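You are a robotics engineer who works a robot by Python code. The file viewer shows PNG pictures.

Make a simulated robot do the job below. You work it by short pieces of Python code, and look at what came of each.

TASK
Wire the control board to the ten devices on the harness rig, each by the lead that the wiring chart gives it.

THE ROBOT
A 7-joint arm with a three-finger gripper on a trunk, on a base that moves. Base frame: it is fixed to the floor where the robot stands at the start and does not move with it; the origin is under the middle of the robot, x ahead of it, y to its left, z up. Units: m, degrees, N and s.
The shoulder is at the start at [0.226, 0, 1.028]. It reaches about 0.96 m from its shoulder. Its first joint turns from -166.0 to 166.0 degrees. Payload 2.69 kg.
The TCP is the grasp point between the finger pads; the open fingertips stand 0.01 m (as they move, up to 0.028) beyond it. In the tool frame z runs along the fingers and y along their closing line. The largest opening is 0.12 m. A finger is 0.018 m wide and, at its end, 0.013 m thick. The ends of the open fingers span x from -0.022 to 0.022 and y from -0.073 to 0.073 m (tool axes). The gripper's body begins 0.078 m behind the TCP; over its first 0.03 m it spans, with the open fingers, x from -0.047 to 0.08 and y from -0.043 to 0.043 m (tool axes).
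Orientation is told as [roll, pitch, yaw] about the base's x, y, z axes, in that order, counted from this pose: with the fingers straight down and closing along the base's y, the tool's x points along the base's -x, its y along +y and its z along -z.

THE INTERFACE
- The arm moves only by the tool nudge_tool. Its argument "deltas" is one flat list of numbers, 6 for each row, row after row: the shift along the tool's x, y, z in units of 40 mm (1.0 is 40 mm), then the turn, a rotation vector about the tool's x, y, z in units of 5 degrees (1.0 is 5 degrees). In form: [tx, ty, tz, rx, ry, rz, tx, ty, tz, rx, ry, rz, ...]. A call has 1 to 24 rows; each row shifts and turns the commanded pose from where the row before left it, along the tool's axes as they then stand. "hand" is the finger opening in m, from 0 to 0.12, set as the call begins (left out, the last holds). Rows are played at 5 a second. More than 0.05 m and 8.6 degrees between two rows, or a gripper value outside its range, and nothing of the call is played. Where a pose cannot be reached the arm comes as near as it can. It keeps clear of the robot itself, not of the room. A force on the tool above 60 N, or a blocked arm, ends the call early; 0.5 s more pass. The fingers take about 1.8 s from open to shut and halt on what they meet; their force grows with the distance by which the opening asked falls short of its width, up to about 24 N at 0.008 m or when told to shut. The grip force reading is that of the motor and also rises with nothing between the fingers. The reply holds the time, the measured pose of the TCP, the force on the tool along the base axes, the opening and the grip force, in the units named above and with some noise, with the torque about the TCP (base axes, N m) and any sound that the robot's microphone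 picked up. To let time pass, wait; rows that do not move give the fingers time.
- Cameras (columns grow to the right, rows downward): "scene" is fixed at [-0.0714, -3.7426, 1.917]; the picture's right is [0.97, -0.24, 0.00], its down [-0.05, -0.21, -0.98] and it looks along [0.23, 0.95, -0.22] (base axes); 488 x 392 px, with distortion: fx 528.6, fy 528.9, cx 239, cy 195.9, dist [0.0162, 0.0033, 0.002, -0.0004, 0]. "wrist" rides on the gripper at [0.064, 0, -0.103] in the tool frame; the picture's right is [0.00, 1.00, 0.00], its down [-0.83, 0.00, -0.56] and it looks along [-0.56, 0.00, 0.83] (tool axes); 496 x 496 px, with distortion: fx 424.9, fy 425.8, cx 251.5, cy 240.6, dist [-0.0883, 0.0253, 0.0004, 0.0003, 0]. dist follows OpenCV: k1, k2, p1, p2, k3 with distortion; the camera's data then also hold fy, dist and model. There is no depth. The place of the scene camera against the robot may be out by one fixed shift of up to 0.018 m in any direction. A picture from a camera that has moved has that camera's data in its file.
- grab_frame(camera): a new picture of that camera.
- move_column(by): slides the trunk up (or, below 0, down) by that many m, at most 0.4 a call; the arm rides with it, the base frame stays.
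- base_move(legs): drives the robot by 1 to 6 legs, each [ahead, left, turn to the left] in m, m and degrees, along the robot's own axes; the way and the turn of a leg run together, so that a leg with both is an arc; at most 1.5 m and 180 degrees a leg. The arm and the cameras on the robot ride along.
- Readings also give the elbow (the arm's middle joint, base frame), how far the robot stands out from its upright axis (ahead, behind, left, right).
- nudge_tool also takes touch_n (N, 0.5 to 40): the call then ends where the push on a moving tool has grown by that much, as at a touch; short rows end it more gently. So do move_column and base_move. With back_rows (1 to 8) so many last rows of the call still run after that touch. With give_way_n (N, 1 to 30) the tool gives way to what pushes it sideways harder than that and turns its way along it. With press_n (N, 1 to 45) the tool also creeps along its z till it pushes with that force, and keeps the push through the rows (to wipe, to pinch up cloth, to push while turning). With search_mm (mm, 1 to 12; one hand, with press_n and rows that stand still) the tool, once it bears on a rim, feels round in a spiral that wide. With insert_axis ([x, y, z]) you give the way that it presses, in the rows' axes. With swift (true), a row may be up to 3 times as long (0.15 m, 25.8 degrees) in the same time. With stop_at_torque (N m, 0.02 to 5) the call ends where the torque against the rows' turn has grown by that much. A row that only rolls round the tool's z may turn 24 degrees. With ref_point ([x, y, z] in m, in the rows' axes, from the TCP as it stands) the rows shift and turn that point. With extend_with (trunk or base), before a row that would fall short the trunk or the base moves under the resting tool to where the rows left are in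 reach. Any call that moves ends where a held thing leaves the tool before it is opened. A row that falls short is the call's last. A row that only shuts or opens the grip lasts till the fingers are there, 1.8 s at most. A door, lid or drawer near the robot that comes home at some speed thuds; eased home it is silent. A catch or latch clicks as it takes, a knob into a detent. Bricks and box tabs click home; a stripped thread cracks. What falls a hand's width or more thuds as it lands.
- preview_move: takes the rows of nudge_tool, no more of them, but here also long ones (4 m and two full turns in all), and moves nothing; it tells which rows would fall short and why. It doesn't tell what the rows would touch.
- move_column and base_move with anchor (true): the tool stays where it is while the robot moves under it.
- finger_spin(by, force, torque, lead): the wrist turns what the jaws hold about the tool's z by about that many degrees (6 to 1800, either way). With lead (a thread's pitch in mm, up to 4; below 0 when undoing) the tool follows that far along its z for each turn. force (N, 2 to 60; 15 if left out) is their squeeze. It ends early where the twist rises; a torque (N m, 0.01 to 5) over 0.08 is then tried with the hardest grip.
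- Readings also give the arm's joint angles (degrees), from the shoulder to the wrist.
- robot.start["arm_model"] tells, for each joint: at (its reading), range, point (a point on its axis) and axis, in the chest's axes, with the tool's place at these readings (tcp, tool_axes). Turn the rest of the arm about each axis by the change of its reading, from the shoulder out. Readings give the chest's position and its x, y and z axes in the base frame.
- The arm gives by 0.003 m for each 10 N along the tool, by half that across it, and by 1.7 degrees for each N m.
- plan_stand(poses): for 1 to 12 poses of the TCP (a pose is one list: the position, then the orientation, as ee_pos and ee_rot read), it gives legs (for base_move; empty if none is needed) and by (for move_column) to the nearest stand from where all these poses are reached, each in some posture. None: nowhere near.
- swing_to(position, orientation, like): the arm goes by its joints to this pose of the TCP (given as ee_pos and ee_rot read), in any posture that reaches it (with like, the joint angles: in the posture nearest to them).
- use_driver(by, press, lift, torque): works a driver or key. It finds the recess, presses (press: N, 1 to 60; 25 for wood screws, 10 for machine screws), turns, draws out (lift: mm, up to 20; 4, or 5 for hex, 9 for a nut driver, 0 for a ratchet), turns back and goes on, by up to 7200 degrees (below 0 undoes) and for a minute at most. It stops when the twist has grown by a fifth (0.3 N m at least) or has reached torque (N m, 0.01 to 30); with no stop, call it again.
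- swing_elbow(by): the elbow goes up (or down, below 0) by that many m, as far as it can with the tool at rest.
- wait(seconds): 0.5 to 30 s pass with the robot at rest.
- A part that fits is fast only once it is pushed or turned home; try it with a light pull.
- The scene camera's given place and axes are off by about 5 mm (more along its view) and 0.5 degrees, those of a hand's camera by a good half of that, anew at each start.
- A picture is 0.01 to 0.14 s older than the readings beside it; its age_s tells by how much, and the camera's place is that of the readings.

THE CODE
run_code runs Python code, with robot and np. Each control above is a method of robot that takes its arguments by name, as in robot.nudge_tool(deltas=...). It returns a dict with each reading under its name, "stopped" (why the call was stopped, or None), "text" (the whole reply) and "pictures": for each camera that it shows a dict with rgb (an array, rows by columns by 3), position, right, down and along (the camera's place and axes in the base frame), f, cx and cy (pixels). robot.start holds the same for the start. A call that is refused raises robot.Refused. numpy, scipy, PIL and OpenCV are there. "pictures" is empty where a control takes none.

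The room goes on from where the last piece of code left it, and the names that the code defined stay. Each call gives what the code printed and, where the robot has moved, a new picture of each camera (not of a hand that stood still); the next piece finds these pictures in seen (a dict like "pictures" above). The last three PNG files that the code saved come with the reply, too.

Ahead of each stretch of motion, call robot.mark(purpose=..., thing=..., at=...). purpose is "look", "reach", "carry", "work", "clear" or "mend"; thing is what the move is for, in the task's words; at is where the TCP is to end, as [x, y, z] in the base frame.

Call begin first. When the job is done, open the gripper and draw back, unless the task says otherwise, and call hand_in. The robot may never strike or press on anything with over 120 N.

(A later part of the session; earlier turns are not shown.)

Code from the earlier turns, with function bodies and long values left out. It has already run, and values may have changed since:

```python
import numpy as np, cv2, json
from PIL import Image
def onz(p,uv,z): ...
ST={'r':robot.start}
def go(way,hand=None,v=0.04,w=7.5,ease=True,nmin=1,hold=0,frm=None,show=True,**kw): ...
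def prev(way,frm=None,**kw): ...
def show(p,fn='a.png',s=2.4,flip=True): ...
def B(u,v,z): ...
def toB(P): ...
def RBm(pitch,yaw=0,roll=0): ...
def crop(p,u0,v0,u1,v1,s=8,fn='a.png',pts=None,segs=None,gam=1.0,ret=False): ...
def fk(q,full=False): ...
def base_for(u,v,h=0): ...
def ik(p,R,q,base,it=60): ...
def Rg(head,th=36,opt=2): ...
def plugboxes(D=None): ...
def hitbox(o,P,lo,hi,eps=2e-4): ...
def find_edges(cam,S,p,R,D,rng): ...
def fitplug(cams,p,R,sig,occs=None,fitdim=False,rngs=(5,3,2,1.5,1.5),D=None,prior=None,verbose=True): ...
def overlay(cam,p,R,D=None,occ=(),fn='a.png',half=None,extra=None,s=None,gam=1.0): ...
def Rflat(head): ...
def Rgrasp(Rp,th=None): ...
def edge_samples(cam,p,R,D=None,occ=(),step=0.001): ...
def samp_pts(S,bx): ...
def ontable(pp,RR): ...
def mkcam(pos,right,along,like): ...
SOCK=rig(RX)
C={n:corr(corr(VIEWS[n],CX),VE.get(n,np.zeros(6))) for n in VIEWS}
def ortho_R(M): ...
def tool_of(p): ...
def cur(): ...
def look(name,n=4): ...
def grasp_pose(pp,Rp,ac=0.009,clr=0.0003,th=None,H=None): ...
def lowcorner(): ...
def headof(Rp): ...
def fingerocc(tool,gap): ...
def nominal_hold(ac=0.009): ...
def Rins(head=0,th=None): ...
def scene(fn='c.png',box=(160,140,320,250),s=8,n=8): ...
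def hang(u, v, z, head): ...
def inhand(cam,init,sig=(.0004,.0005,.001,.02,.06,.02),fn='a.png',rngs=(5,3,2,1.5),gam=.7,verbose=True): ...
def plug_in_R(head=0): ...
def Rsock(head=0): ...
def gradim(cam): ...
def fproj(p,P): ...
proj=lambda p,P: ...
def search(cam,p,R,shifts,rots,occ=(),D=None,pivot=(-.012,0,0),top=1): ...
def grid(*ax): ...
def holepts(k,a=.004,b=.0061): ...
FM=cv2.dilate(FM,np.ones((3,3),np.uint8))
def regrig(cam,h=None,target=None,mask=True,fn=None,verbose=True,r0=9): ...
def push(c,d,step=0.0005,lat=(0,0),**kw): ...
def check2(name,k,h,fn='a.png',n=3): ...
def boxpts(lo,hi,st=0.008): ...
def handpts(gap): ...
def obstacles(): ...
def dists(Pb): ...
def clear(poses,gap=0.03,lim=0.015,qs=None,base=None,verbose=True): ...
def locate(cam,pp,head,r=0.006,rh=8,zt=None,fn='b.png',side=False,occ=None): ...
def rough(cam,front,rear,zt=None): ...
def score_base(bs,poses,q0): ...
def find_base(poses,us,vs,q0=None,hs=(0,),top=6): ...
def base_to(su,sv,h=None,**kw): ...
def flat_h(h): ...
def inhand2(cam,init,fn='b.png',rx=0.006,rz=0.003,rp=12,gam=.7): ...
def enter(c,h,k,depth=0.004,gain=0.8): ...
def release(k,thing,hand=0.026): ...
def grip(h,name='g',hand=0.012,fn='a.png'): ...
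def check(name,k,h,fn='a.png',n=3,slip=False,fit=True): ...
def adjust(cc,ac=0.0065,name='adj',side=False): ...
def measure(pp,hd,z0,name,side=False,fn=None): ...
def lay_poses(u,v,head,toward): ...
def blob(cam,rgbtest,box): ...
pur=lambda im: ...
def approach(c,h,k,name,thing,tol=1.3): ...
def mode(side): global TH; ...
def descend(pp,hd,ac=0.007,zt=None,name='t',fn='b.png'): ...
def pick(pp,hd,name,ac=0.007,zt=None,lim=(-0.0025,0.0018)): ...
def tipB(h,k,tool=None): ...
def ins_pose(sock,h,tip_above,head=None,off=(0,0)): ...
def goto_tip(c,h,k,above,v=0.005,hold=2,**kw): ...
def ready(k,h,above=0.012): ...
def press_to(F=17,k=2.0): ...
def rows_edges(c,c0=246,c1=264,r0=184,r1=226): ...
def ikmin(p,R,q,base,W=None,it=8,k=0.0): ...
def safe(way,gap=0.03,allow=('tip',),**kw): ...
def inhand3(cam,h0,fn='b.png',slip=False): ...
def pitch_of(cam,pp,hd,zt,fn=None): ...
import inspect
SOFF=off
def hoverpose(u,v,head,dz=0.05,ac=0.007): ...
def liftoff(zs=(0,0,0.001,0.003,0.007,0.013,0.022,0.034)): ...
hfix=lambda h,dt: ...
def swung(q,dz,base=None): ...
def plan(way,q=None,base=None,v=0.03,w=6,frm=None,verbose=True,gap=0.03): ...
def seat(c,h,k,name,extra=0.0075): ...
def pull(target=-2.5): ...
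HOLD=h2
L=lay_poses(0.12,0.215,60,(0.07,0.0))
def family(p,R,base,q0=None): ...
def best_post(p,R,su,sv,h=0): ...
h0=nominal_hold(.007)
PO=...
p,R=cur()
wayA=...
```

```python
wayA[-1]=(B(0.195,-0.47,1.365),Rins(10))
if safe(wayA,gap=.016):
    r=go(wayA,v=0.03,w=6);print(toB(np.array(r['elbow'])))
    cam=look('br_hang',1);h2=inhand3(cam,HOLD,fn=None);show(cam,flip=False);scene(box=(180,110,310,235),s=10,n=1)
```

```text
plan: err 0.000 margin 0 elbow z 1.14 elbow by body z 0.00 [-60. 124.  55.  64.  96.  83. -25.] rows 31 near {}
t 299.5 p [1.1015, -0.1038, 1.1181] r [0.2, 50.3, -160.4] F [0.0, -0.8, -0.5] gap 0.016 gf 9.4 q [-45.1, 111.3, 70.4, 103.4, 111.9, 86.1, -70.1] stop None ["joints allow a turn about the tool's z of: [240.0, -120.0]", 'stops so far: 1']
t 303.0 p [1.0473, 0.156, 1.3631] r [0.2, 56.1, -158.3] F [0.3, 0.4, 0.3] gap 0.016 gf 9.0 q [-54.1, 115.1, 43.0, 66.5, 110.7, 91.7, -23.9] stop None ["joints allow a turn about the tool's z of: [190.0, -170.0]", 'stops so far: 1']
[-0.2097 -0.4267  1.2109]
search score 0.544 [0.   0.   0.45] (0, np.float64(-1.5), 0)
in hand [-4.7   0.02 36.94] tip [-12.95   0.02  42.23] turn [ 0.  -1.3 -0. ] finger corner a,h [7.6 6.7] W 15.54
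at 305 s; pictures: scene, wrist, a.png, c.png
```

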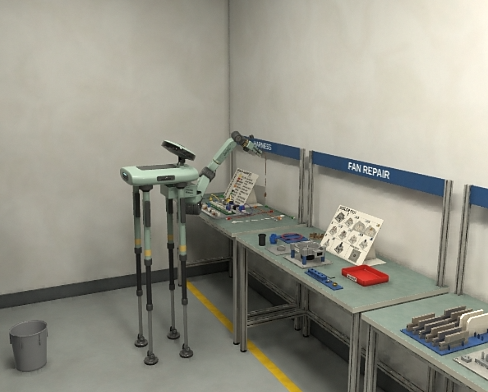

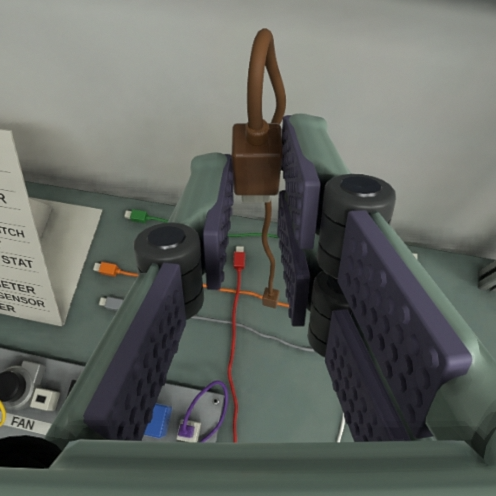

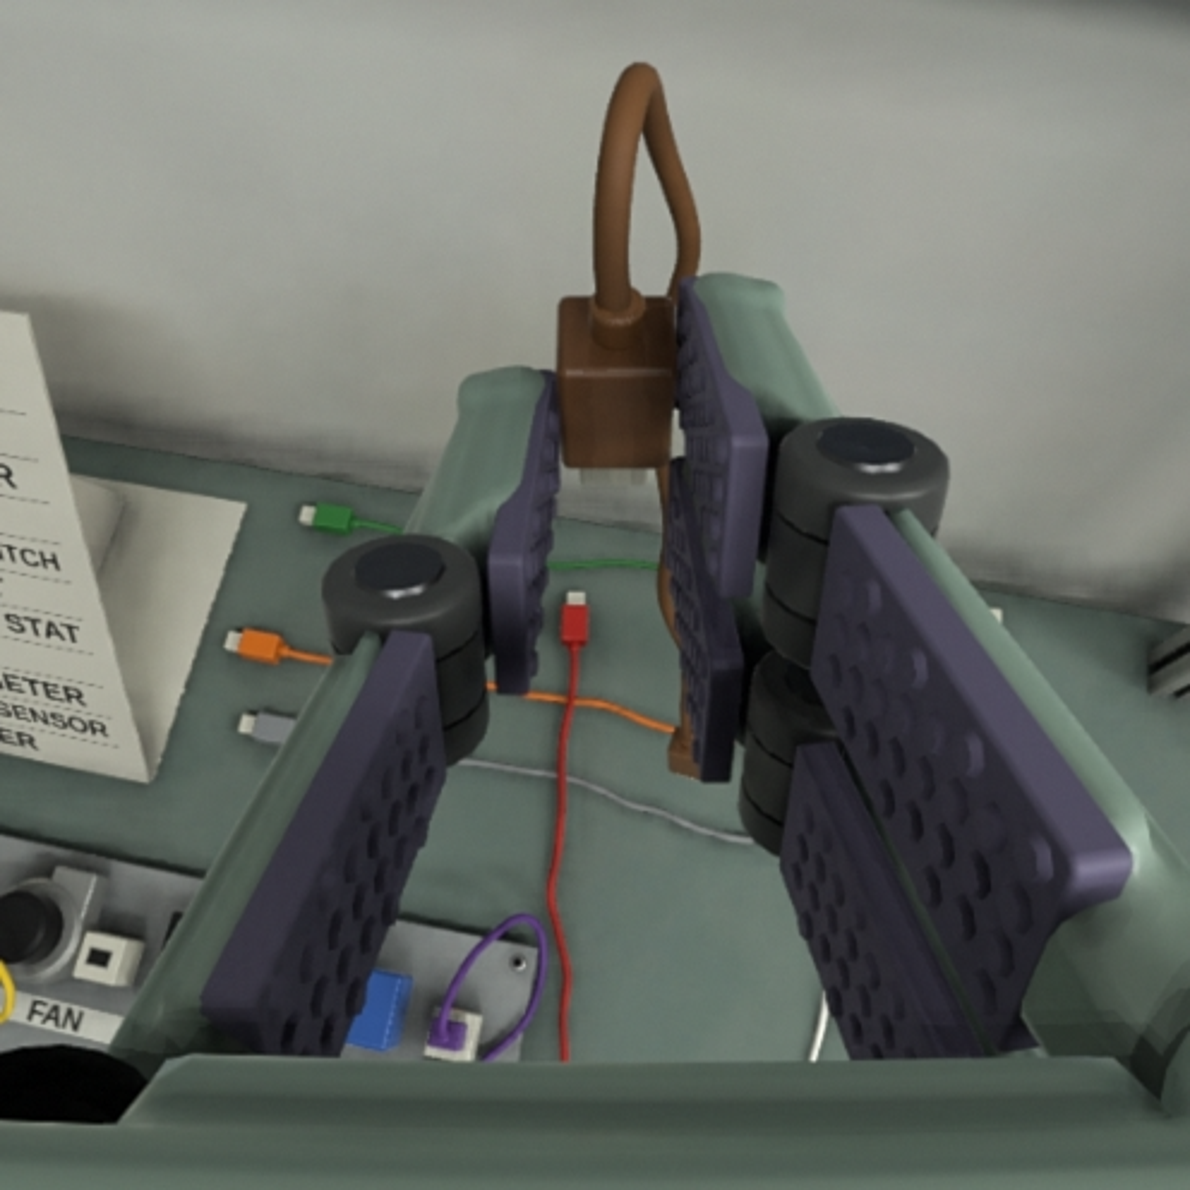

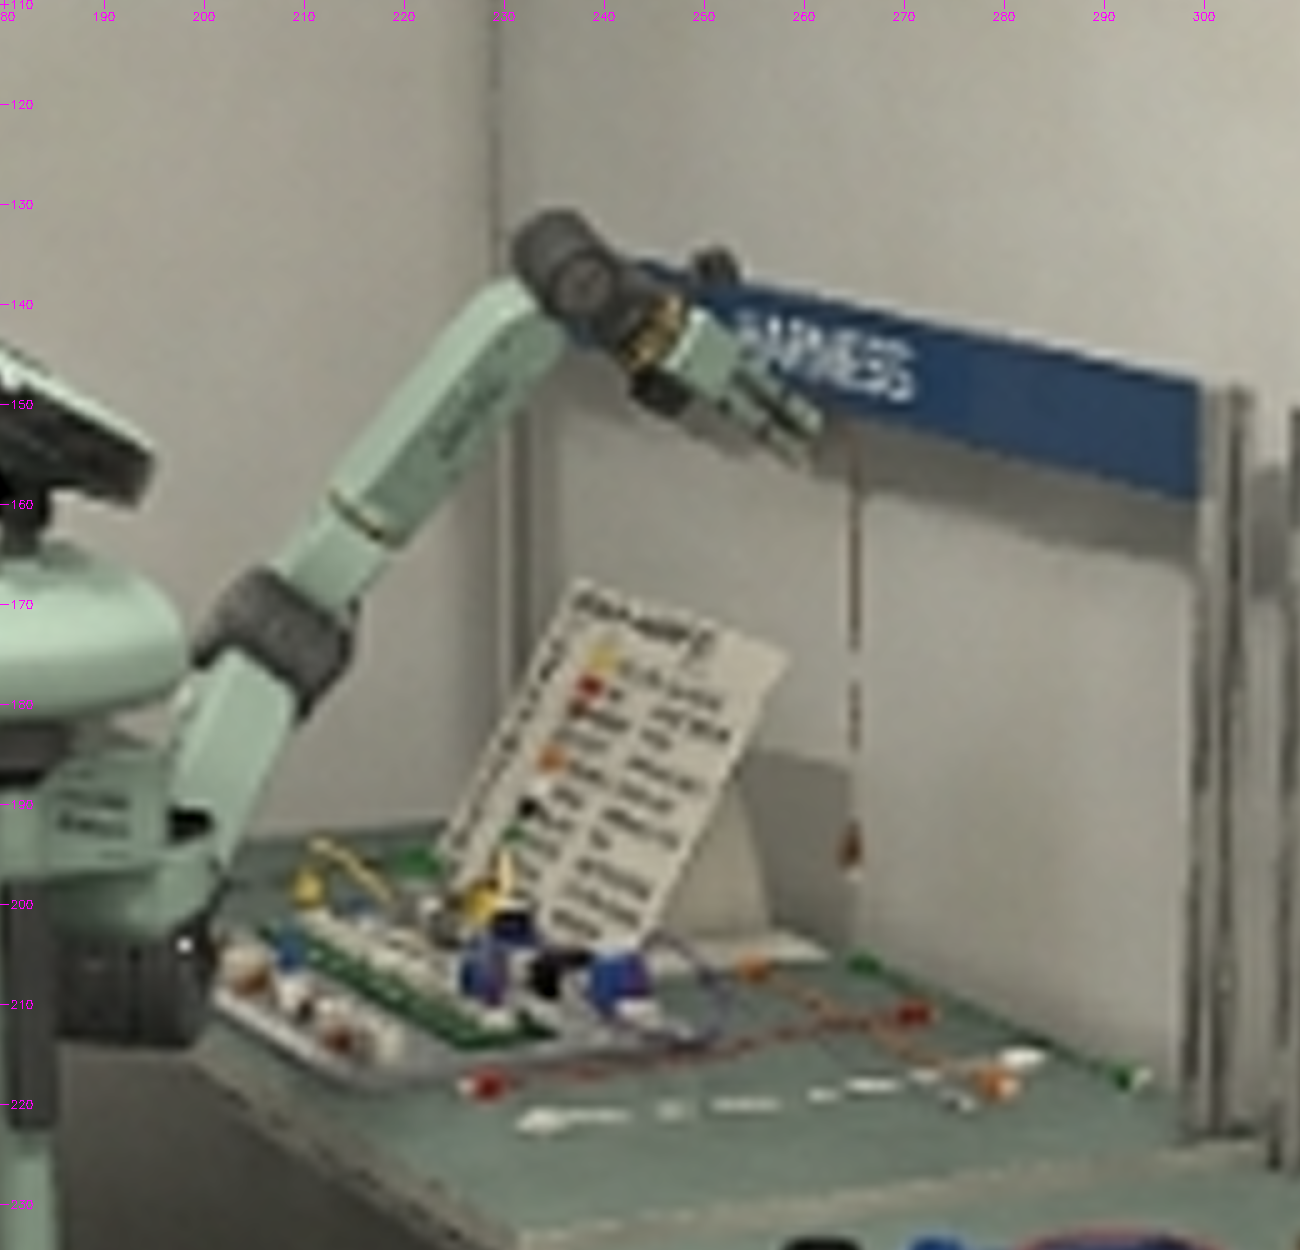

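```python
base_to(-0.505,-0.20)
p,R=cur();print(toB(p))
L=lay_poses(0.12,0.21,60,(0.07,0.0));rd=ready('PUMP',HOLD)
way=[(B(0.085,0.09,1.33),Rins(42)),(L[0][0]+[0,0,.015],L[0][1]),L[0]]
wayC=L[1:]+[(B(0.07,0.02,1.08),Rins(25))]+rd
plan(way+wayC,verbose=2,gap=.016);print(prev(way+wayC))
```

```text
t 311.0 p [0.8624, 0.5991, 1.3619] r [0.3, 56.2, -157.7] F [-0.4, -0.2, -1.2] gap 0.016 gf 8.9 q [-54.1, 115.1, 43.1, 66.5, 110.8, 91.7, -24.0] stop None ['stops so far: 1']
shoulder [-0.5103 -0.1987  1.028 ]
[ 0.1038 -0.0007  1.3627]
[0.1  0.01 1.36] [-54. 116.  44.  64. 112.  92. -25.] 0.000 [-0.3   0.04  1.21]
[0.1  0.02 1.35] [-55. 116.  46.  66. 115.  92. -29.] 0.000 [-0.31  0.04  1.21]
[0.1  0.04 1.35] [-56. 117.  48.  66. 117.  94. -33.] 0.000 [-0.31  0.04  1.21]
[0.09 0.06 1.34] [-56. 117.  50.  66. 120.  95. -37.] 0.000 [-0.31  0.04  1.21]
[0.09 0.08 1.34] [-56. 118.  52.  66. 122.  96. -41.] 0.000 [-0.31  0.04  1.21]
[0.08 0.09 1.32] [-56. 117.  55.  66. 125.  98. -45.] 0.000 [-0.31  0.04  1.21]
[0.08 0.11 1.3 ] [-57. 116.  57.  68. 127.  99. -50.] 0.000 [-0.31  0.05  1.2 ]
[0.08 0.12 1.27] [-58. 114.  60.  70. 130. 101. -55.] 0.000 [-0.31  0.05  1.19]
[0.08 0.14 1.25] [-58. 112.  62.  72. 132. 102. -60.] 0.000 [-0.31  0.06  1.18]
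[0.08 0.13 1.22] [-60. 110.  63.  77. 133. 104. -64.] 0.000 [-0.31  0.07  1.16]
[0.07 0.11 1.19] [-60. 108.  64.  83. 133. 106. -68.] 0.000 [-0.31  0.08  1.15]
[0.07 0.09 1.18] [-60. 107.  64.  88. 133. 108. -71.] 0.000 [-0.31  0.08  1.15]
[0.06 0.06 1.17] [-59. 106.  65.  92. 133. 111. -75.] 0.000 [-0.31  0.08  1.14]
[0.06 0.05 1.15] [-60. 104.  64.  96. 132. 110. -75.] 0.000 [-0.31  0.08  1.13]
[0.06 0.04 1.14] [-63. 102.  63. 100. 132. 107. -73.] 0.000 [-0.32  0.1   1.12]
[0.06 0.04 1.12] [-65. 100.  63. 104. 131. 102. -70.] 0.000 [-0.33  0.11  1.1 ]
[0.07 0.03 1.11] [-67.  97.  62. 107. 131.  98. -67.] 0.000 [-0.34  0.12  1.09]
[0.07 0.03 1.1 ] [-69.  94.  62. 109. 130.  94. -63.] 0.000 [-0.35  0.12  1.07]
[0.07 0.02 1.08] [-71.  92.  62. 111. 129.  89. -58.] 0.000 [-0.36  0.13  1.05]
[0.07 0.01 1.06] [-73.  88.  63. 113. 128.  84. -54.] 0.000 [-0.37  0.14  1.03]
[0.07 0.   1.04] [-75.  85.  64. 115. 127.  79. -49.] 0.000 [-0.38  0.14  1.01]
[ 0.08 -0.    1.01] [-77.  82.  66. 116. 126.  74. -43.] 0.000 [-0.39  0.14  0.99]
[ 0.08 -0.01  0.99] [-78.  78.  68. 116. 125.  69. -37.] 0.000 [-0.4   0.14  0.97]
[ 0.08 -0.02  0.96] [-79.  76.  71. 116. 125.  66. -34.] 0.000 [-0.41  0.14  0.95]
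[ 0.08 -0.02  0.95] [-80.  74.  72. 117. 127.  65. -34.] 0.000 [-0.41  0.14  0.94]
plan: err 0.000 margin 4 elbow z 0.94 elbow by body z 1.09 [-80.  74.  72. 117. 127.  65. -34.] rows 25 near {('dev PUMP', 'tip'): (-2.0, 24)}
every row is in reach
at 313 s; pictures: scene, wrist
```

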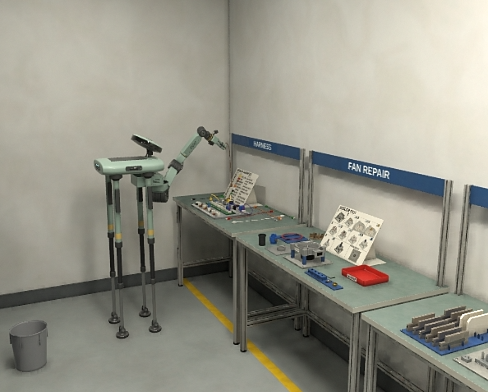

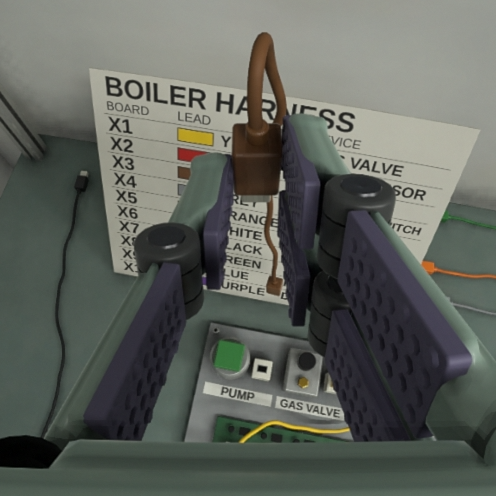

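```python
go(way,v=0.025,w=5,hold=2)
cam=look('br_hang2',1);show(cam,flip=False)
```

```text
t 318.0 p [0.8105, 0.7277, 1.2362] r [-0.2, 56.2, -108.6] F [-0.2, -0.9, 1.0] gap 0.016 gf 9.4 q [-59.9, 111.0, 62.7, 75.8, 132.1, 103.4, -62.3] stop None ['mean force: [-0.09, -0.23, -0.94]', "joints allow a turn about the tool's z of: [240.0, -120.0]", 'stops so far: 1']
at 319 s; pictures: scene, wrist, a.png
```

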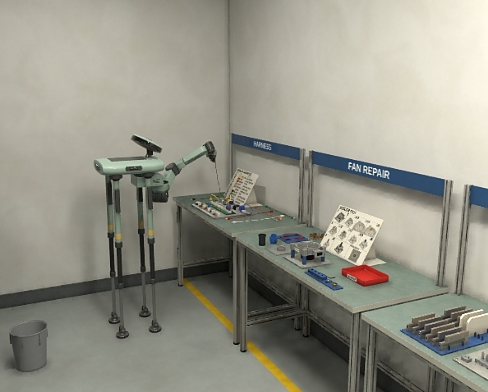

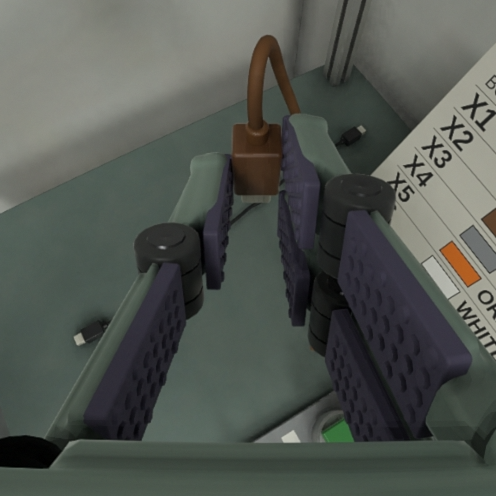

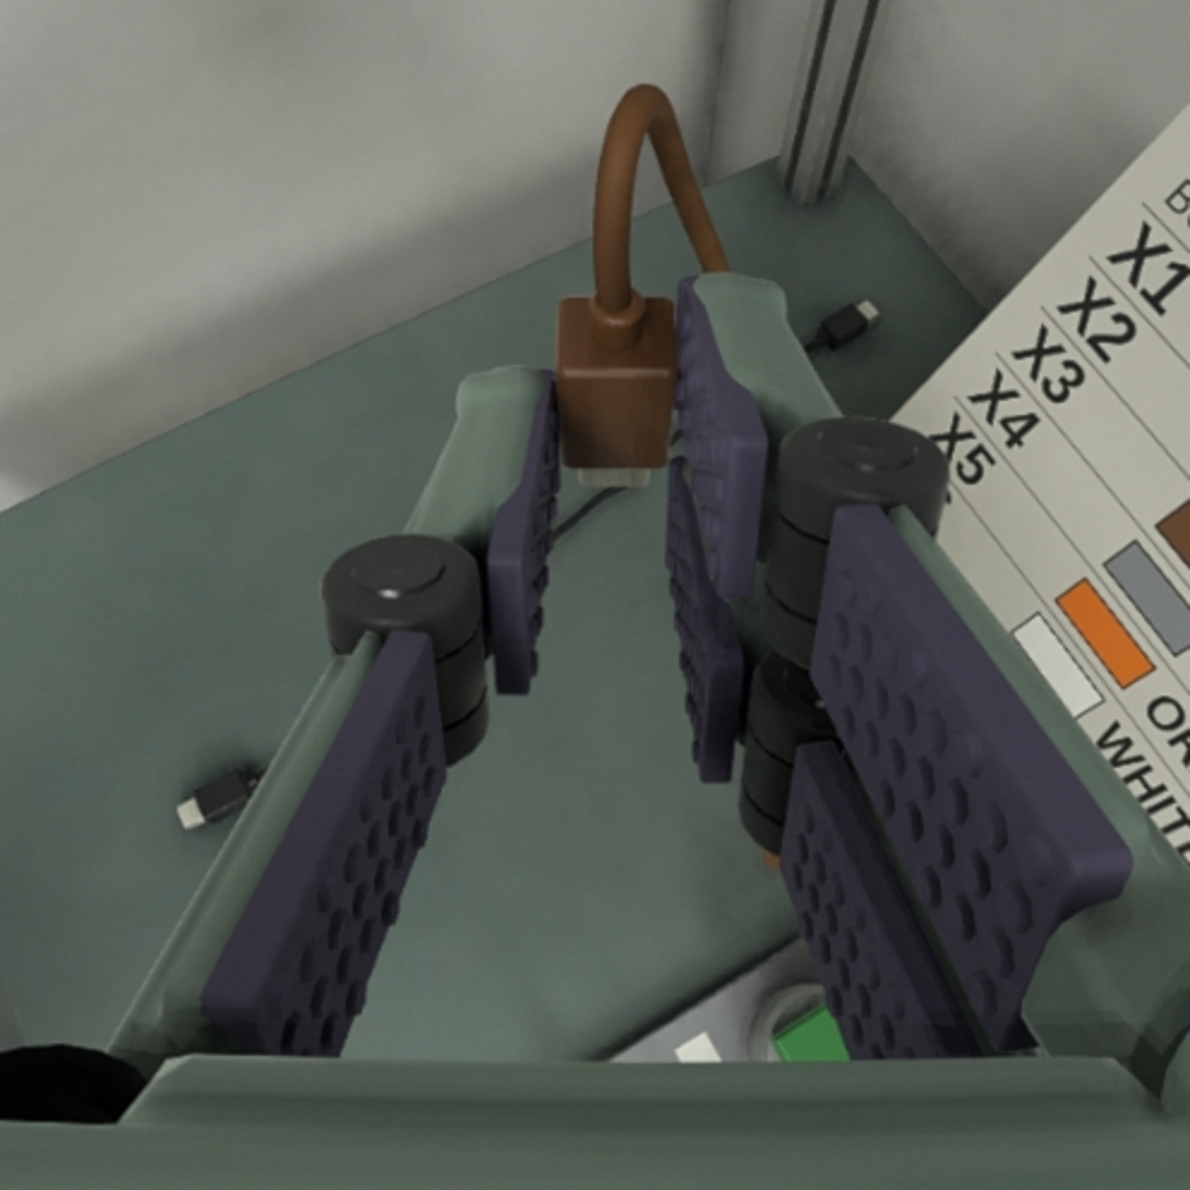

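```python
cam=look('br_hang2',3)
print(toB(onz(cam,[(322,358)],0.875)))
crop(cam,280,300,380,400,8,'a.png',gam=.7)
sc=scene(box=(190,130,260,215),s=13,n=12)
print(toB(onz(sc,[(220,193.5)],0.865))[:,:2]+SOFF)
print(proj(sc,np.array([B(0.12,0.21,0.86),B(0.14,0.12,0.86),B(0.16,0.067,0.872),B(0.206,0.228,0.865)])))
```

```text
[[0.1451 0.1031 0.875 ]]
[[0.2425 0.3586]]
[[215.4131 198.7052]
 [221.4593 200.5278]
 [225.9541 200.2043]
 [223.3536 196.8656]]
at 323 s; pictures: a.png, c.png
```

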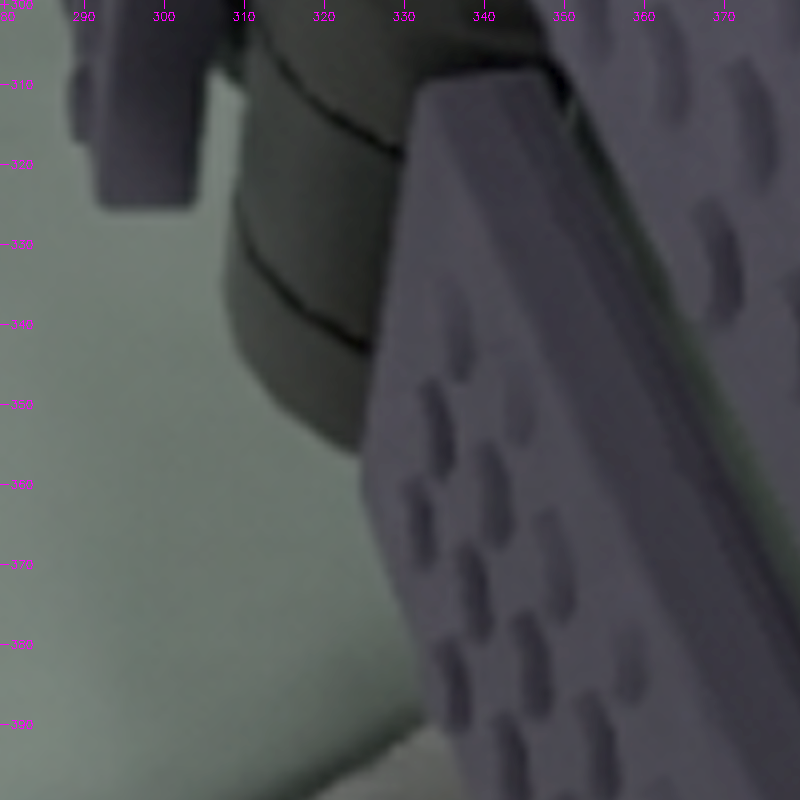

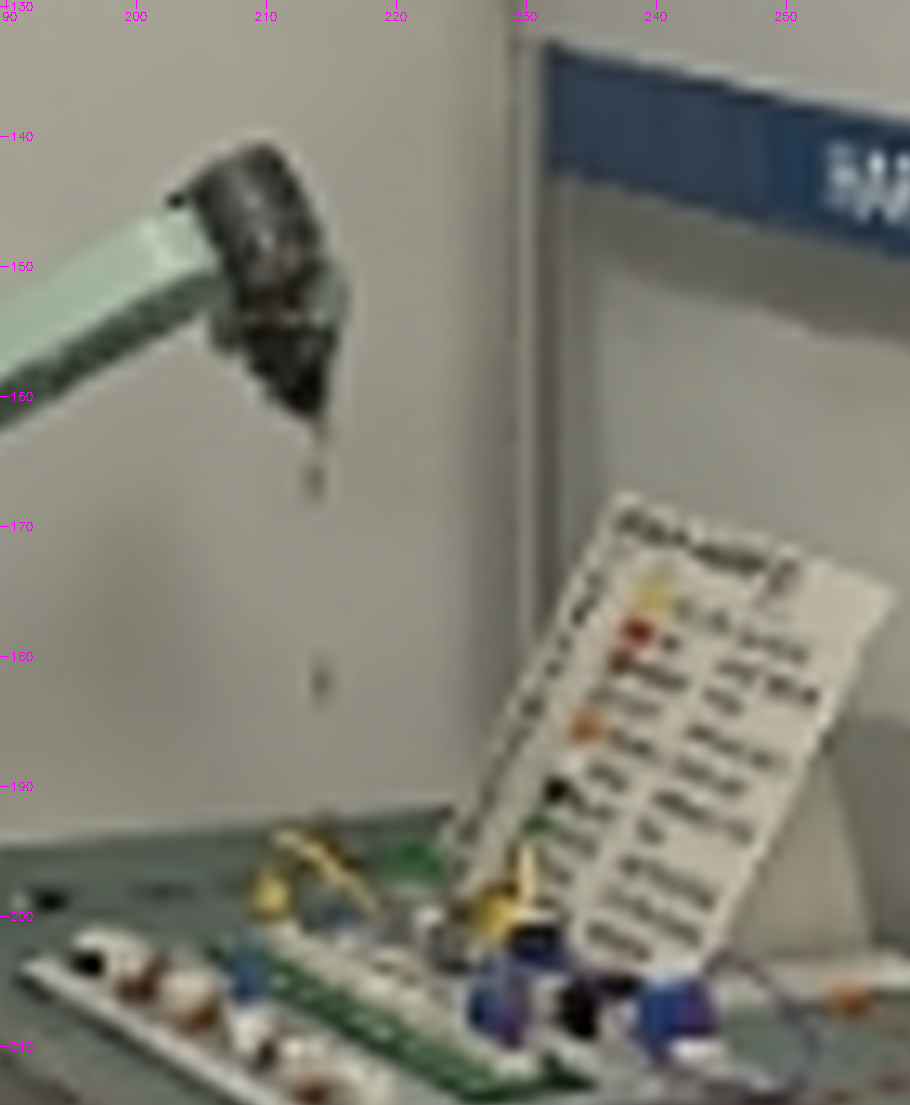

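```python
cam=look('br_hang3',1);show(cam,flip=False)
```

```text
at 323 s; pictures: a.png
```

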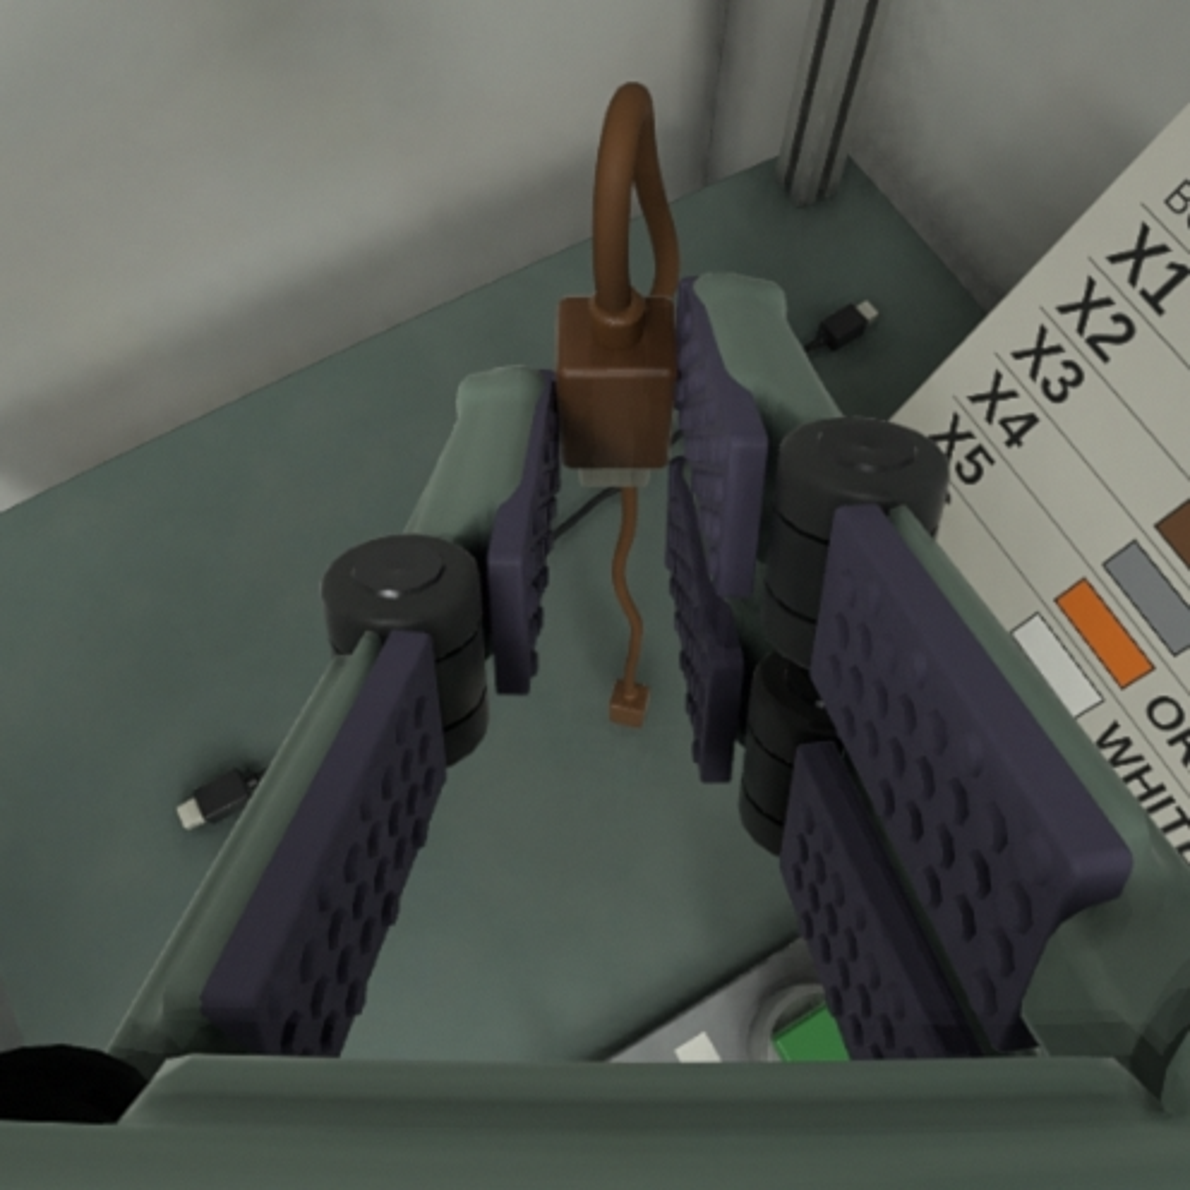

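```python
go(wayC[:-1],v=0.025,w=6,hold=1)
cam=look('br_p0',2);show(cam,'b.png',flip=False)
c,h=check('br_p1','PUMP',HOLD)
```

```text
t 327.0 p [0.8437, 0.5786, 0.9766] r [0.1, 55.8, -168.4] F [0.0, -1.0, -0.1] gap 0.016 gf 9.1 q [-81.6, 82.2, 74.1, 117.0, 122.2, 61.5, -38.2] stop None ["joints allow a turn about the tool's z of: [130.0, -180.0]", 'stops so far: 1']
search score 0.514 [0.   0.   0.45] (0, np.float64(-1.5), 0)
in hand [-4.73 -0.   37.01] tip [-12.95  -0.    42.34] turn [-0. -1.  0.] finger corner a,h [7.6 6.6] W 15.41
reg {'PUMP': 40} rms 0.15 shift [-1.76  0.09 -2.79] [-0.05 -0.01 -0.07]
tip rel socket mm [-2.74 -0.1  41.48] tilt [-0.1  1.2 -0. ]
at 327 s; pictures: scene, wrist, b.png, a.png
```

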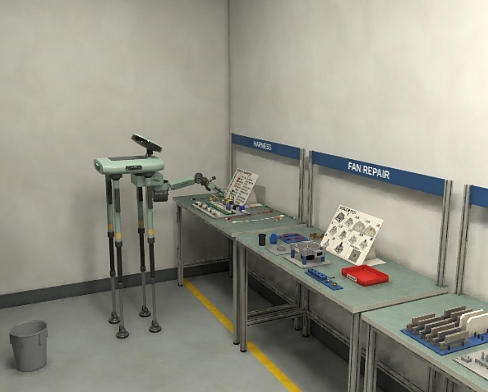

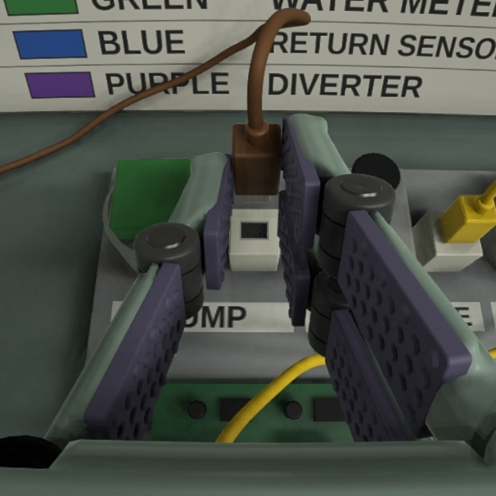

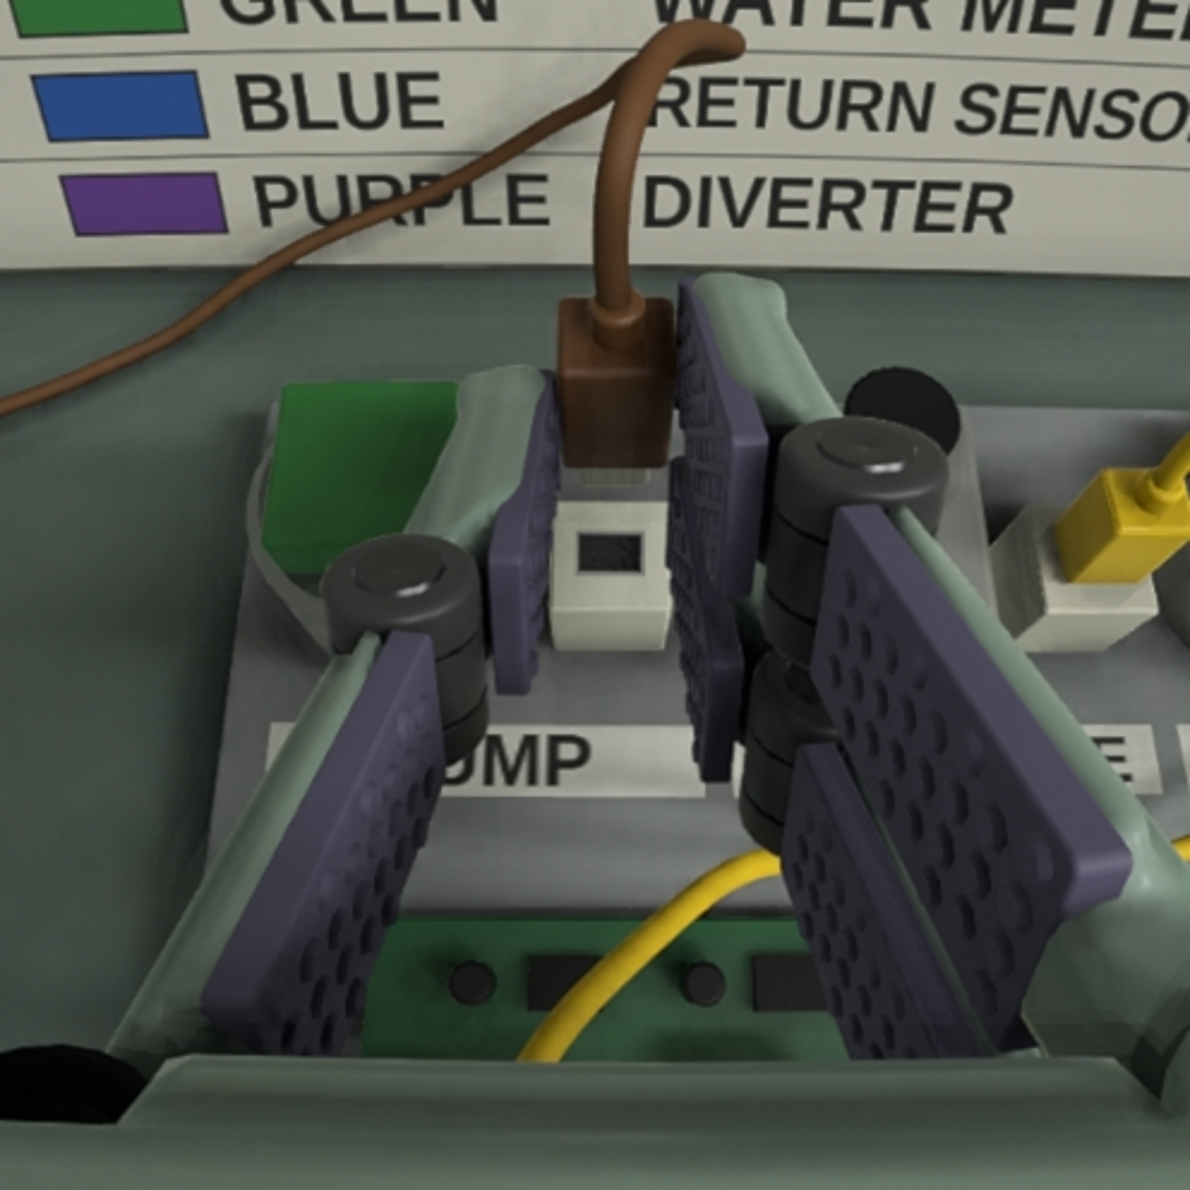

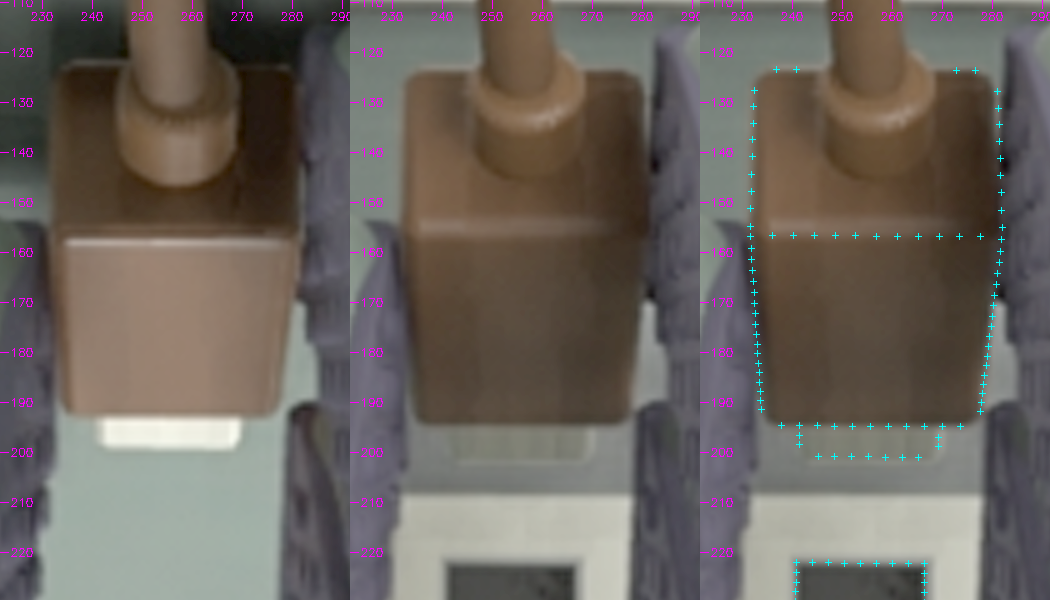

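```python
print([o for o in obstacles() if 'PUMP' in o[0] or 'FAN' in o[0] or 'GAS' in o[0] or 'SPARK' in o[0]])
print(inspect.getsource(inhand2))
# earlier views of the pump
best=[]
for k,cm in C.items():
    q=(B(0.108,0.02,0.91)-cm['position']);d=q@cm['along']
    if d>0.1:
        uv=proj(cm,np.array([B(0.108,0.01,0.91)]))[0]
        if (uv>30).all() and (uv<440).all() and not FM[int(uv[1]),int(uv[0])] and np.linalg.norm(q)/d<1.3: best.append((round(np.linalg.norm(q),2),k,uv.round()))
print(sorted(best,key=lambda a:a[0])[:8])
ims=[]
for d,k,uv in sorted(best,key=lambda a:a[0])[:4]:
    r=int(0.06*425/d);ims.append(cv2.resize(crop(C[k],int(uv[0]-r),int(uv[1]-r),int(uv[0]+r),int(uv[1]+r),4,None,ret=True,gam=.7),(600,600)))
Image.fromarray(np.vstack([np.hstack(ims[:2]),np.hstack(ims[2:])])).save('a.png')
```

```text
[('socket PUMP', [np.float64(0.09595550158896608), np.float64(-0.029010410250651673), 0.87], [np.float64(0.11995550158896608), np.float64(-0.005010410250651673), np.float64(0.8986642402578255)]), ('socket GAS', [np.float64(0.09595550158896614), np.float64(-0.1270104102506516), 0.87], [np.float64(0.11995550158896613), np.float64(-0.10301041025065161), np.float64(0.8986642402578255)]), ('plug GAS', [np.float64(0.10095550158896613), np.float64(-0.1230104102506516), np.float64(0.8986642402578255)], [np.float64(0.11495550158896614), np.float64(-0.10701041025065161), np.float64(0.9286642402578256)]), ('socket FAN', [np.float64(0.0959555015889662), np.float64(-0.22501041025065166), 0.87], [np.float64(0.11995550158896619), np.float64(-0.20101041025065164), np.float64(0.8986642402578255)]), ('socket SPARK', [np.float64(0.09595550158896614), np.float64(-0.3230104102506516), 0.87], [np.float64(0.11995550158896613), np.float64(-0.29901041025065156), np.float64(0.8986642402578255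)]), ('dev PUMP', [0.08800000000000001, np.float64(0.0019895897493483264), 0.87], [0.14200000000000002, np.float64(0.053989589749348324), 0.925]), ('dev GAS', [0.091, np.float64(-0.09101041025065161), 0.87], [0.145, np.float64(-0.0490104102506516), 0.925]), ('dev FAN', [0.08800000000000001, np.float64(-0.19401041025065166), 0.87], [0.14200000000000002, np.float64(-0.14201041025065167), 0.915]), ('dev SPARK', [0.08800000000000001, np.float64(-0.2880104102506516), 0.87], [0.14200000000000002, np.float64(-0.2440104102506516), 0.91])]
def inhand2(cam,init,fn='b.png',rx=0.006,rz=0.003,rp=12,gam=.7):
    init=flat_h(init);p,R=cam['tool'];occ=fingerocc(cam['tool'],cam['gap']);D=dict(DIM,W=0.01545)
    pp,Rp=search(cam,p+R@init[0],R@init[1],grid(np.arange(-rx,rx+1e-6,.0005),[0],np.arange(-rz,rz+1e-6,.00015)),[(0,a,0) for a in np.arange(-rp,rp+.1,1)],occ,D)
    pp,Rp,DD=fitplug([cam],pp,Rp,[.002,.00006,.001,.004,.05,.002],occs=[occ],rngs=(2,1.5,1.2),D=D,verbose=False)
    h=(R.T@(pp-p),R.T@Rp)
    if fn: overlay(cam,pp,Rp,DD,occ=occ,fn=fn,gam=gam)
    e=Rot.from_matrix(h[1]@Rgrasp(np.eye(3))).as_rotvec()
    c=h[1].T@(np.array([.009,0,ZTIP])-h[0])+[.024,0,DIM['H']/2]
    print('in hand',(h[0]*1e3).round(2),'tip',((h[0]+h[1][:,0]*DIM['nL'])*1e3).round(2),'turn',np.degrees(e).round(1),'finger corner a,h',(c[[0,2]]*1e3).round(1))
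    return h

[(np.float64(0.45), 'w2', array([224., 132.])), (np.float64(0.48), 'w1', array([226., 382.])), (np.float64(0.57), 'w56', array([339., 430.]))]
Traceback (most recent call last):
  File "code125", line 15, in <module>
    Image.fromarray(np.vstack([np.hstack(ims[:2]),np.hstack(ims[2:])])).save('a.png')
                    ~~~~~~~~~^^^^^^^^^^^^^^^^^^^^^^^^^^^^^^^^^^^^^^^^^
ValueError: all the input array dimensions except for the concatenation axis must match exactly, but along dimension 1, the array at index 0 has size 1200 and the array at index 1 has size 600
at 327 s; pictures: none, as the robot has not moved
```

```python
Image.fromarray(np.hstack(ims)).save('a.png')
cam=look('br_p2',4)
h=inhand2(cam,h,rx=0.002,rz=0.002,rp=8)
# pump top corners from the present view
print((toB(onz(c,[(119,160),(110,225),(190,159)],0.925))-toB(SOCK['PUMP'])).round(4))
```

```text
search score 0.515 [0.  0.  0.1] (0, np.float64(0.0), 0)
in hand [-4.95  0.   37.4 ] tip [-13.19   0.    42.7 ] turn [-0.  -1.3  0. ] finger corner a,h [7.2 6.9]
[[ 0.0216  0.0595  0.0263]
 [-0.0095  0.0593  0.0263]
 [ 0.0221  0.0282  0.0263]]
at 327 s; pictures: a.png, b.png
```

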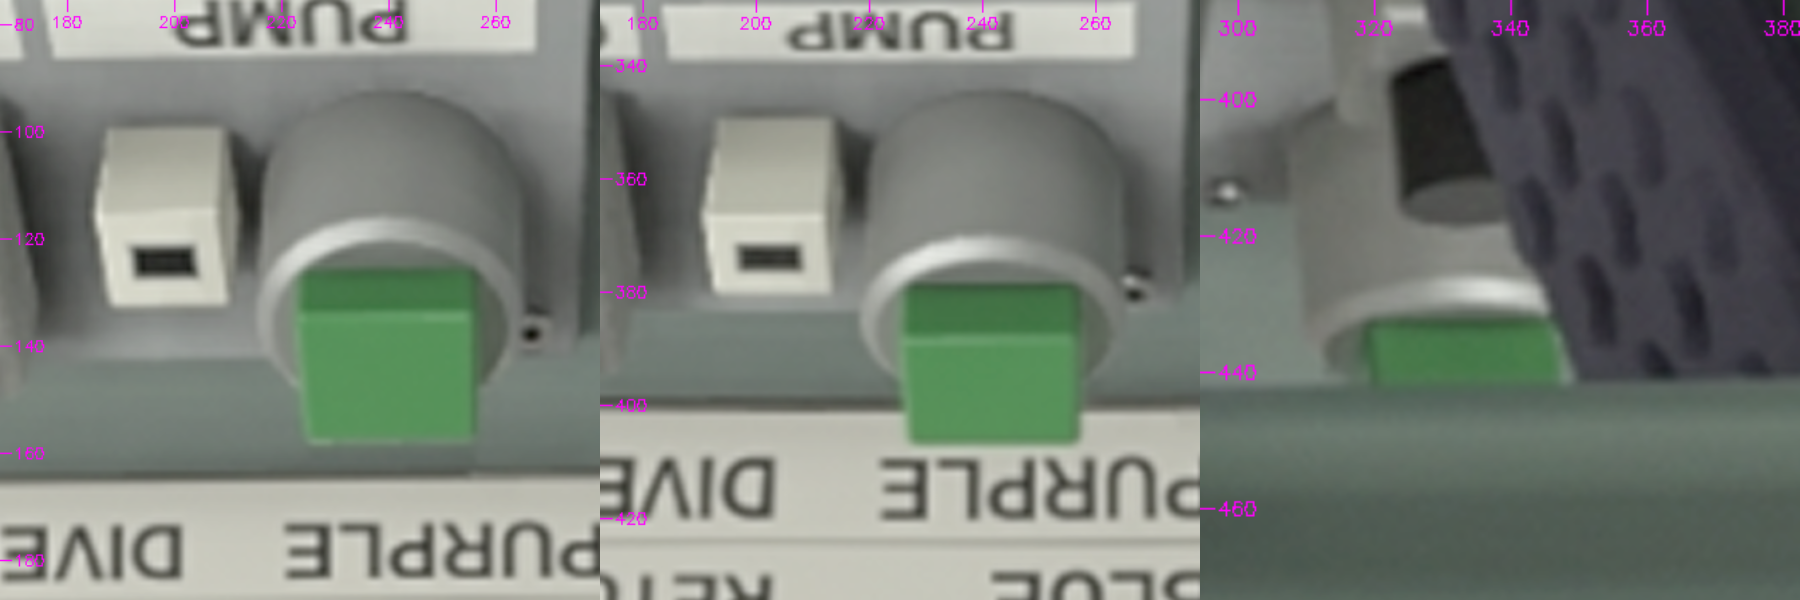

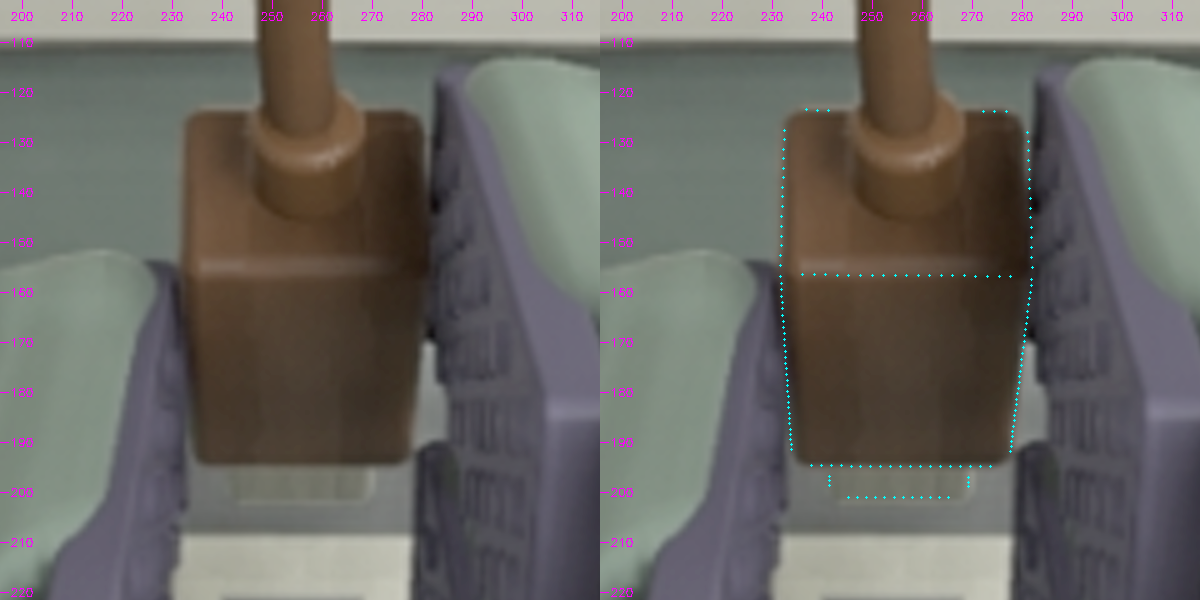

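```python
c,_=check('br_p3','PUMP',h,fit=False)
goto_tip(c,h,'PUMP',0.010,v=0.012,hold=2)
c,h=check('br_p4','PUMP',h)
c,h=approach(c,h,'PUMP','br_p','brown lead, plug into PUMP')
```

```text
reg {'PUMP': 40} rms 0.15 shift [-1.77  0.09 -2.78] [-0.05 -0.01 -0.07]
tip rel socket mm [-2.58 -0.1  41.09] tilt [-0.1  1.4 -0. ]
t 328.3 p [0.8448, 0.5781, 0.943] r [0.1, 56.8, -168.5] F [-0.1, -0.5, -0.4] gap 0.016 gf 9.1 q [-82.5, 78.5, 77.5, 118.1, 127.7, 59.2, -38.7] stop None ['mean force: [0.03, -0.11, -0.31]', "joints allow a turn about the tool's z of: [120.0, -190.0]", 'stops so far: 1']
search score 0.547 [0.   0.   0.15] (0, np.float64(-0.5), 0)
in hand [-5.17 -0.03 37.07] tip [-13.53  -0.04  42.19] turn [-0.  -2.5  0.1] finger corner a,h [7.2 6.9] W 15.54
reg {'PUMP': 19} rms 0.06 shift [-2.42 -0.34  1.1 ] [-0.07  0.01  0.  ]
tip rel socket mm [-1.59 -1.26 11.  ] tilt [-0.   1.7 -0.2]
t 329.4 p [0.8456, 0.5797, 0.9348] r [0.0, 58.7, -168.1] F [-0.1, -0.1, 0.4] gap 0.016 gf 9.3 q [-83.2, 76.4, 78.8, 118.8, 131.5, 57.8, -39.6] stop None ['mean force: [0.15, -0.19, 0.49]', "joints allow a turn about the tool's z of: [120.0, -190.0]", 'stops so far: 1']
search score 0.521 [ 0.    0.   -0.15] (0, np.float64(0.5), 0)
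in hand [-5.01 -0.02 37.38] tip [-13.29  -0.03  42.62] turn [-0.  -1.7  0.1] finger corner a,h [7.1 7. ] W 15.58
reg {'PUMP': 19} rms 0.19 shift [-1.94 -0.81 -1.59] [-0.09  0.03 -0.16]
tip rel socket mm [1.56 0.6  1.25] tilt [-0.1 -1.   0.6]
t 331.5 p [0.8458, 0.5787, 0.933] r [-0.1, 58.8, -168.2] F [-1.2, 0.4, -0.5] gap 0.016 gf 9.1 q [-83.2, 76.1, 78.9, 119.0, 131.9, 57.8, -39.6] stop stopped in row 8: the force on the tool changed by as much as was asked; the commanded pose now lies on the row's line, as far along as the tool got ["joints allow a turn about the tool's z of: [120.0, -190.0]", 'stops so far: 1', "stopped in row 8: the force on the tool changed by as much as was asked; the commanded pose now lies on the row's line, as far along as the tool got"]
reg {'PUMP': 12} rms 0.13 shift [ 2.49 -1.3   1.5 ] [0.11 0.04 0.06]
tip rel socket mm [6.81 0.59 3.38] tilt [ 0.1 -1.3  0.2]
at 331 s; pictures: scene, wrist, b.png, a.png
```

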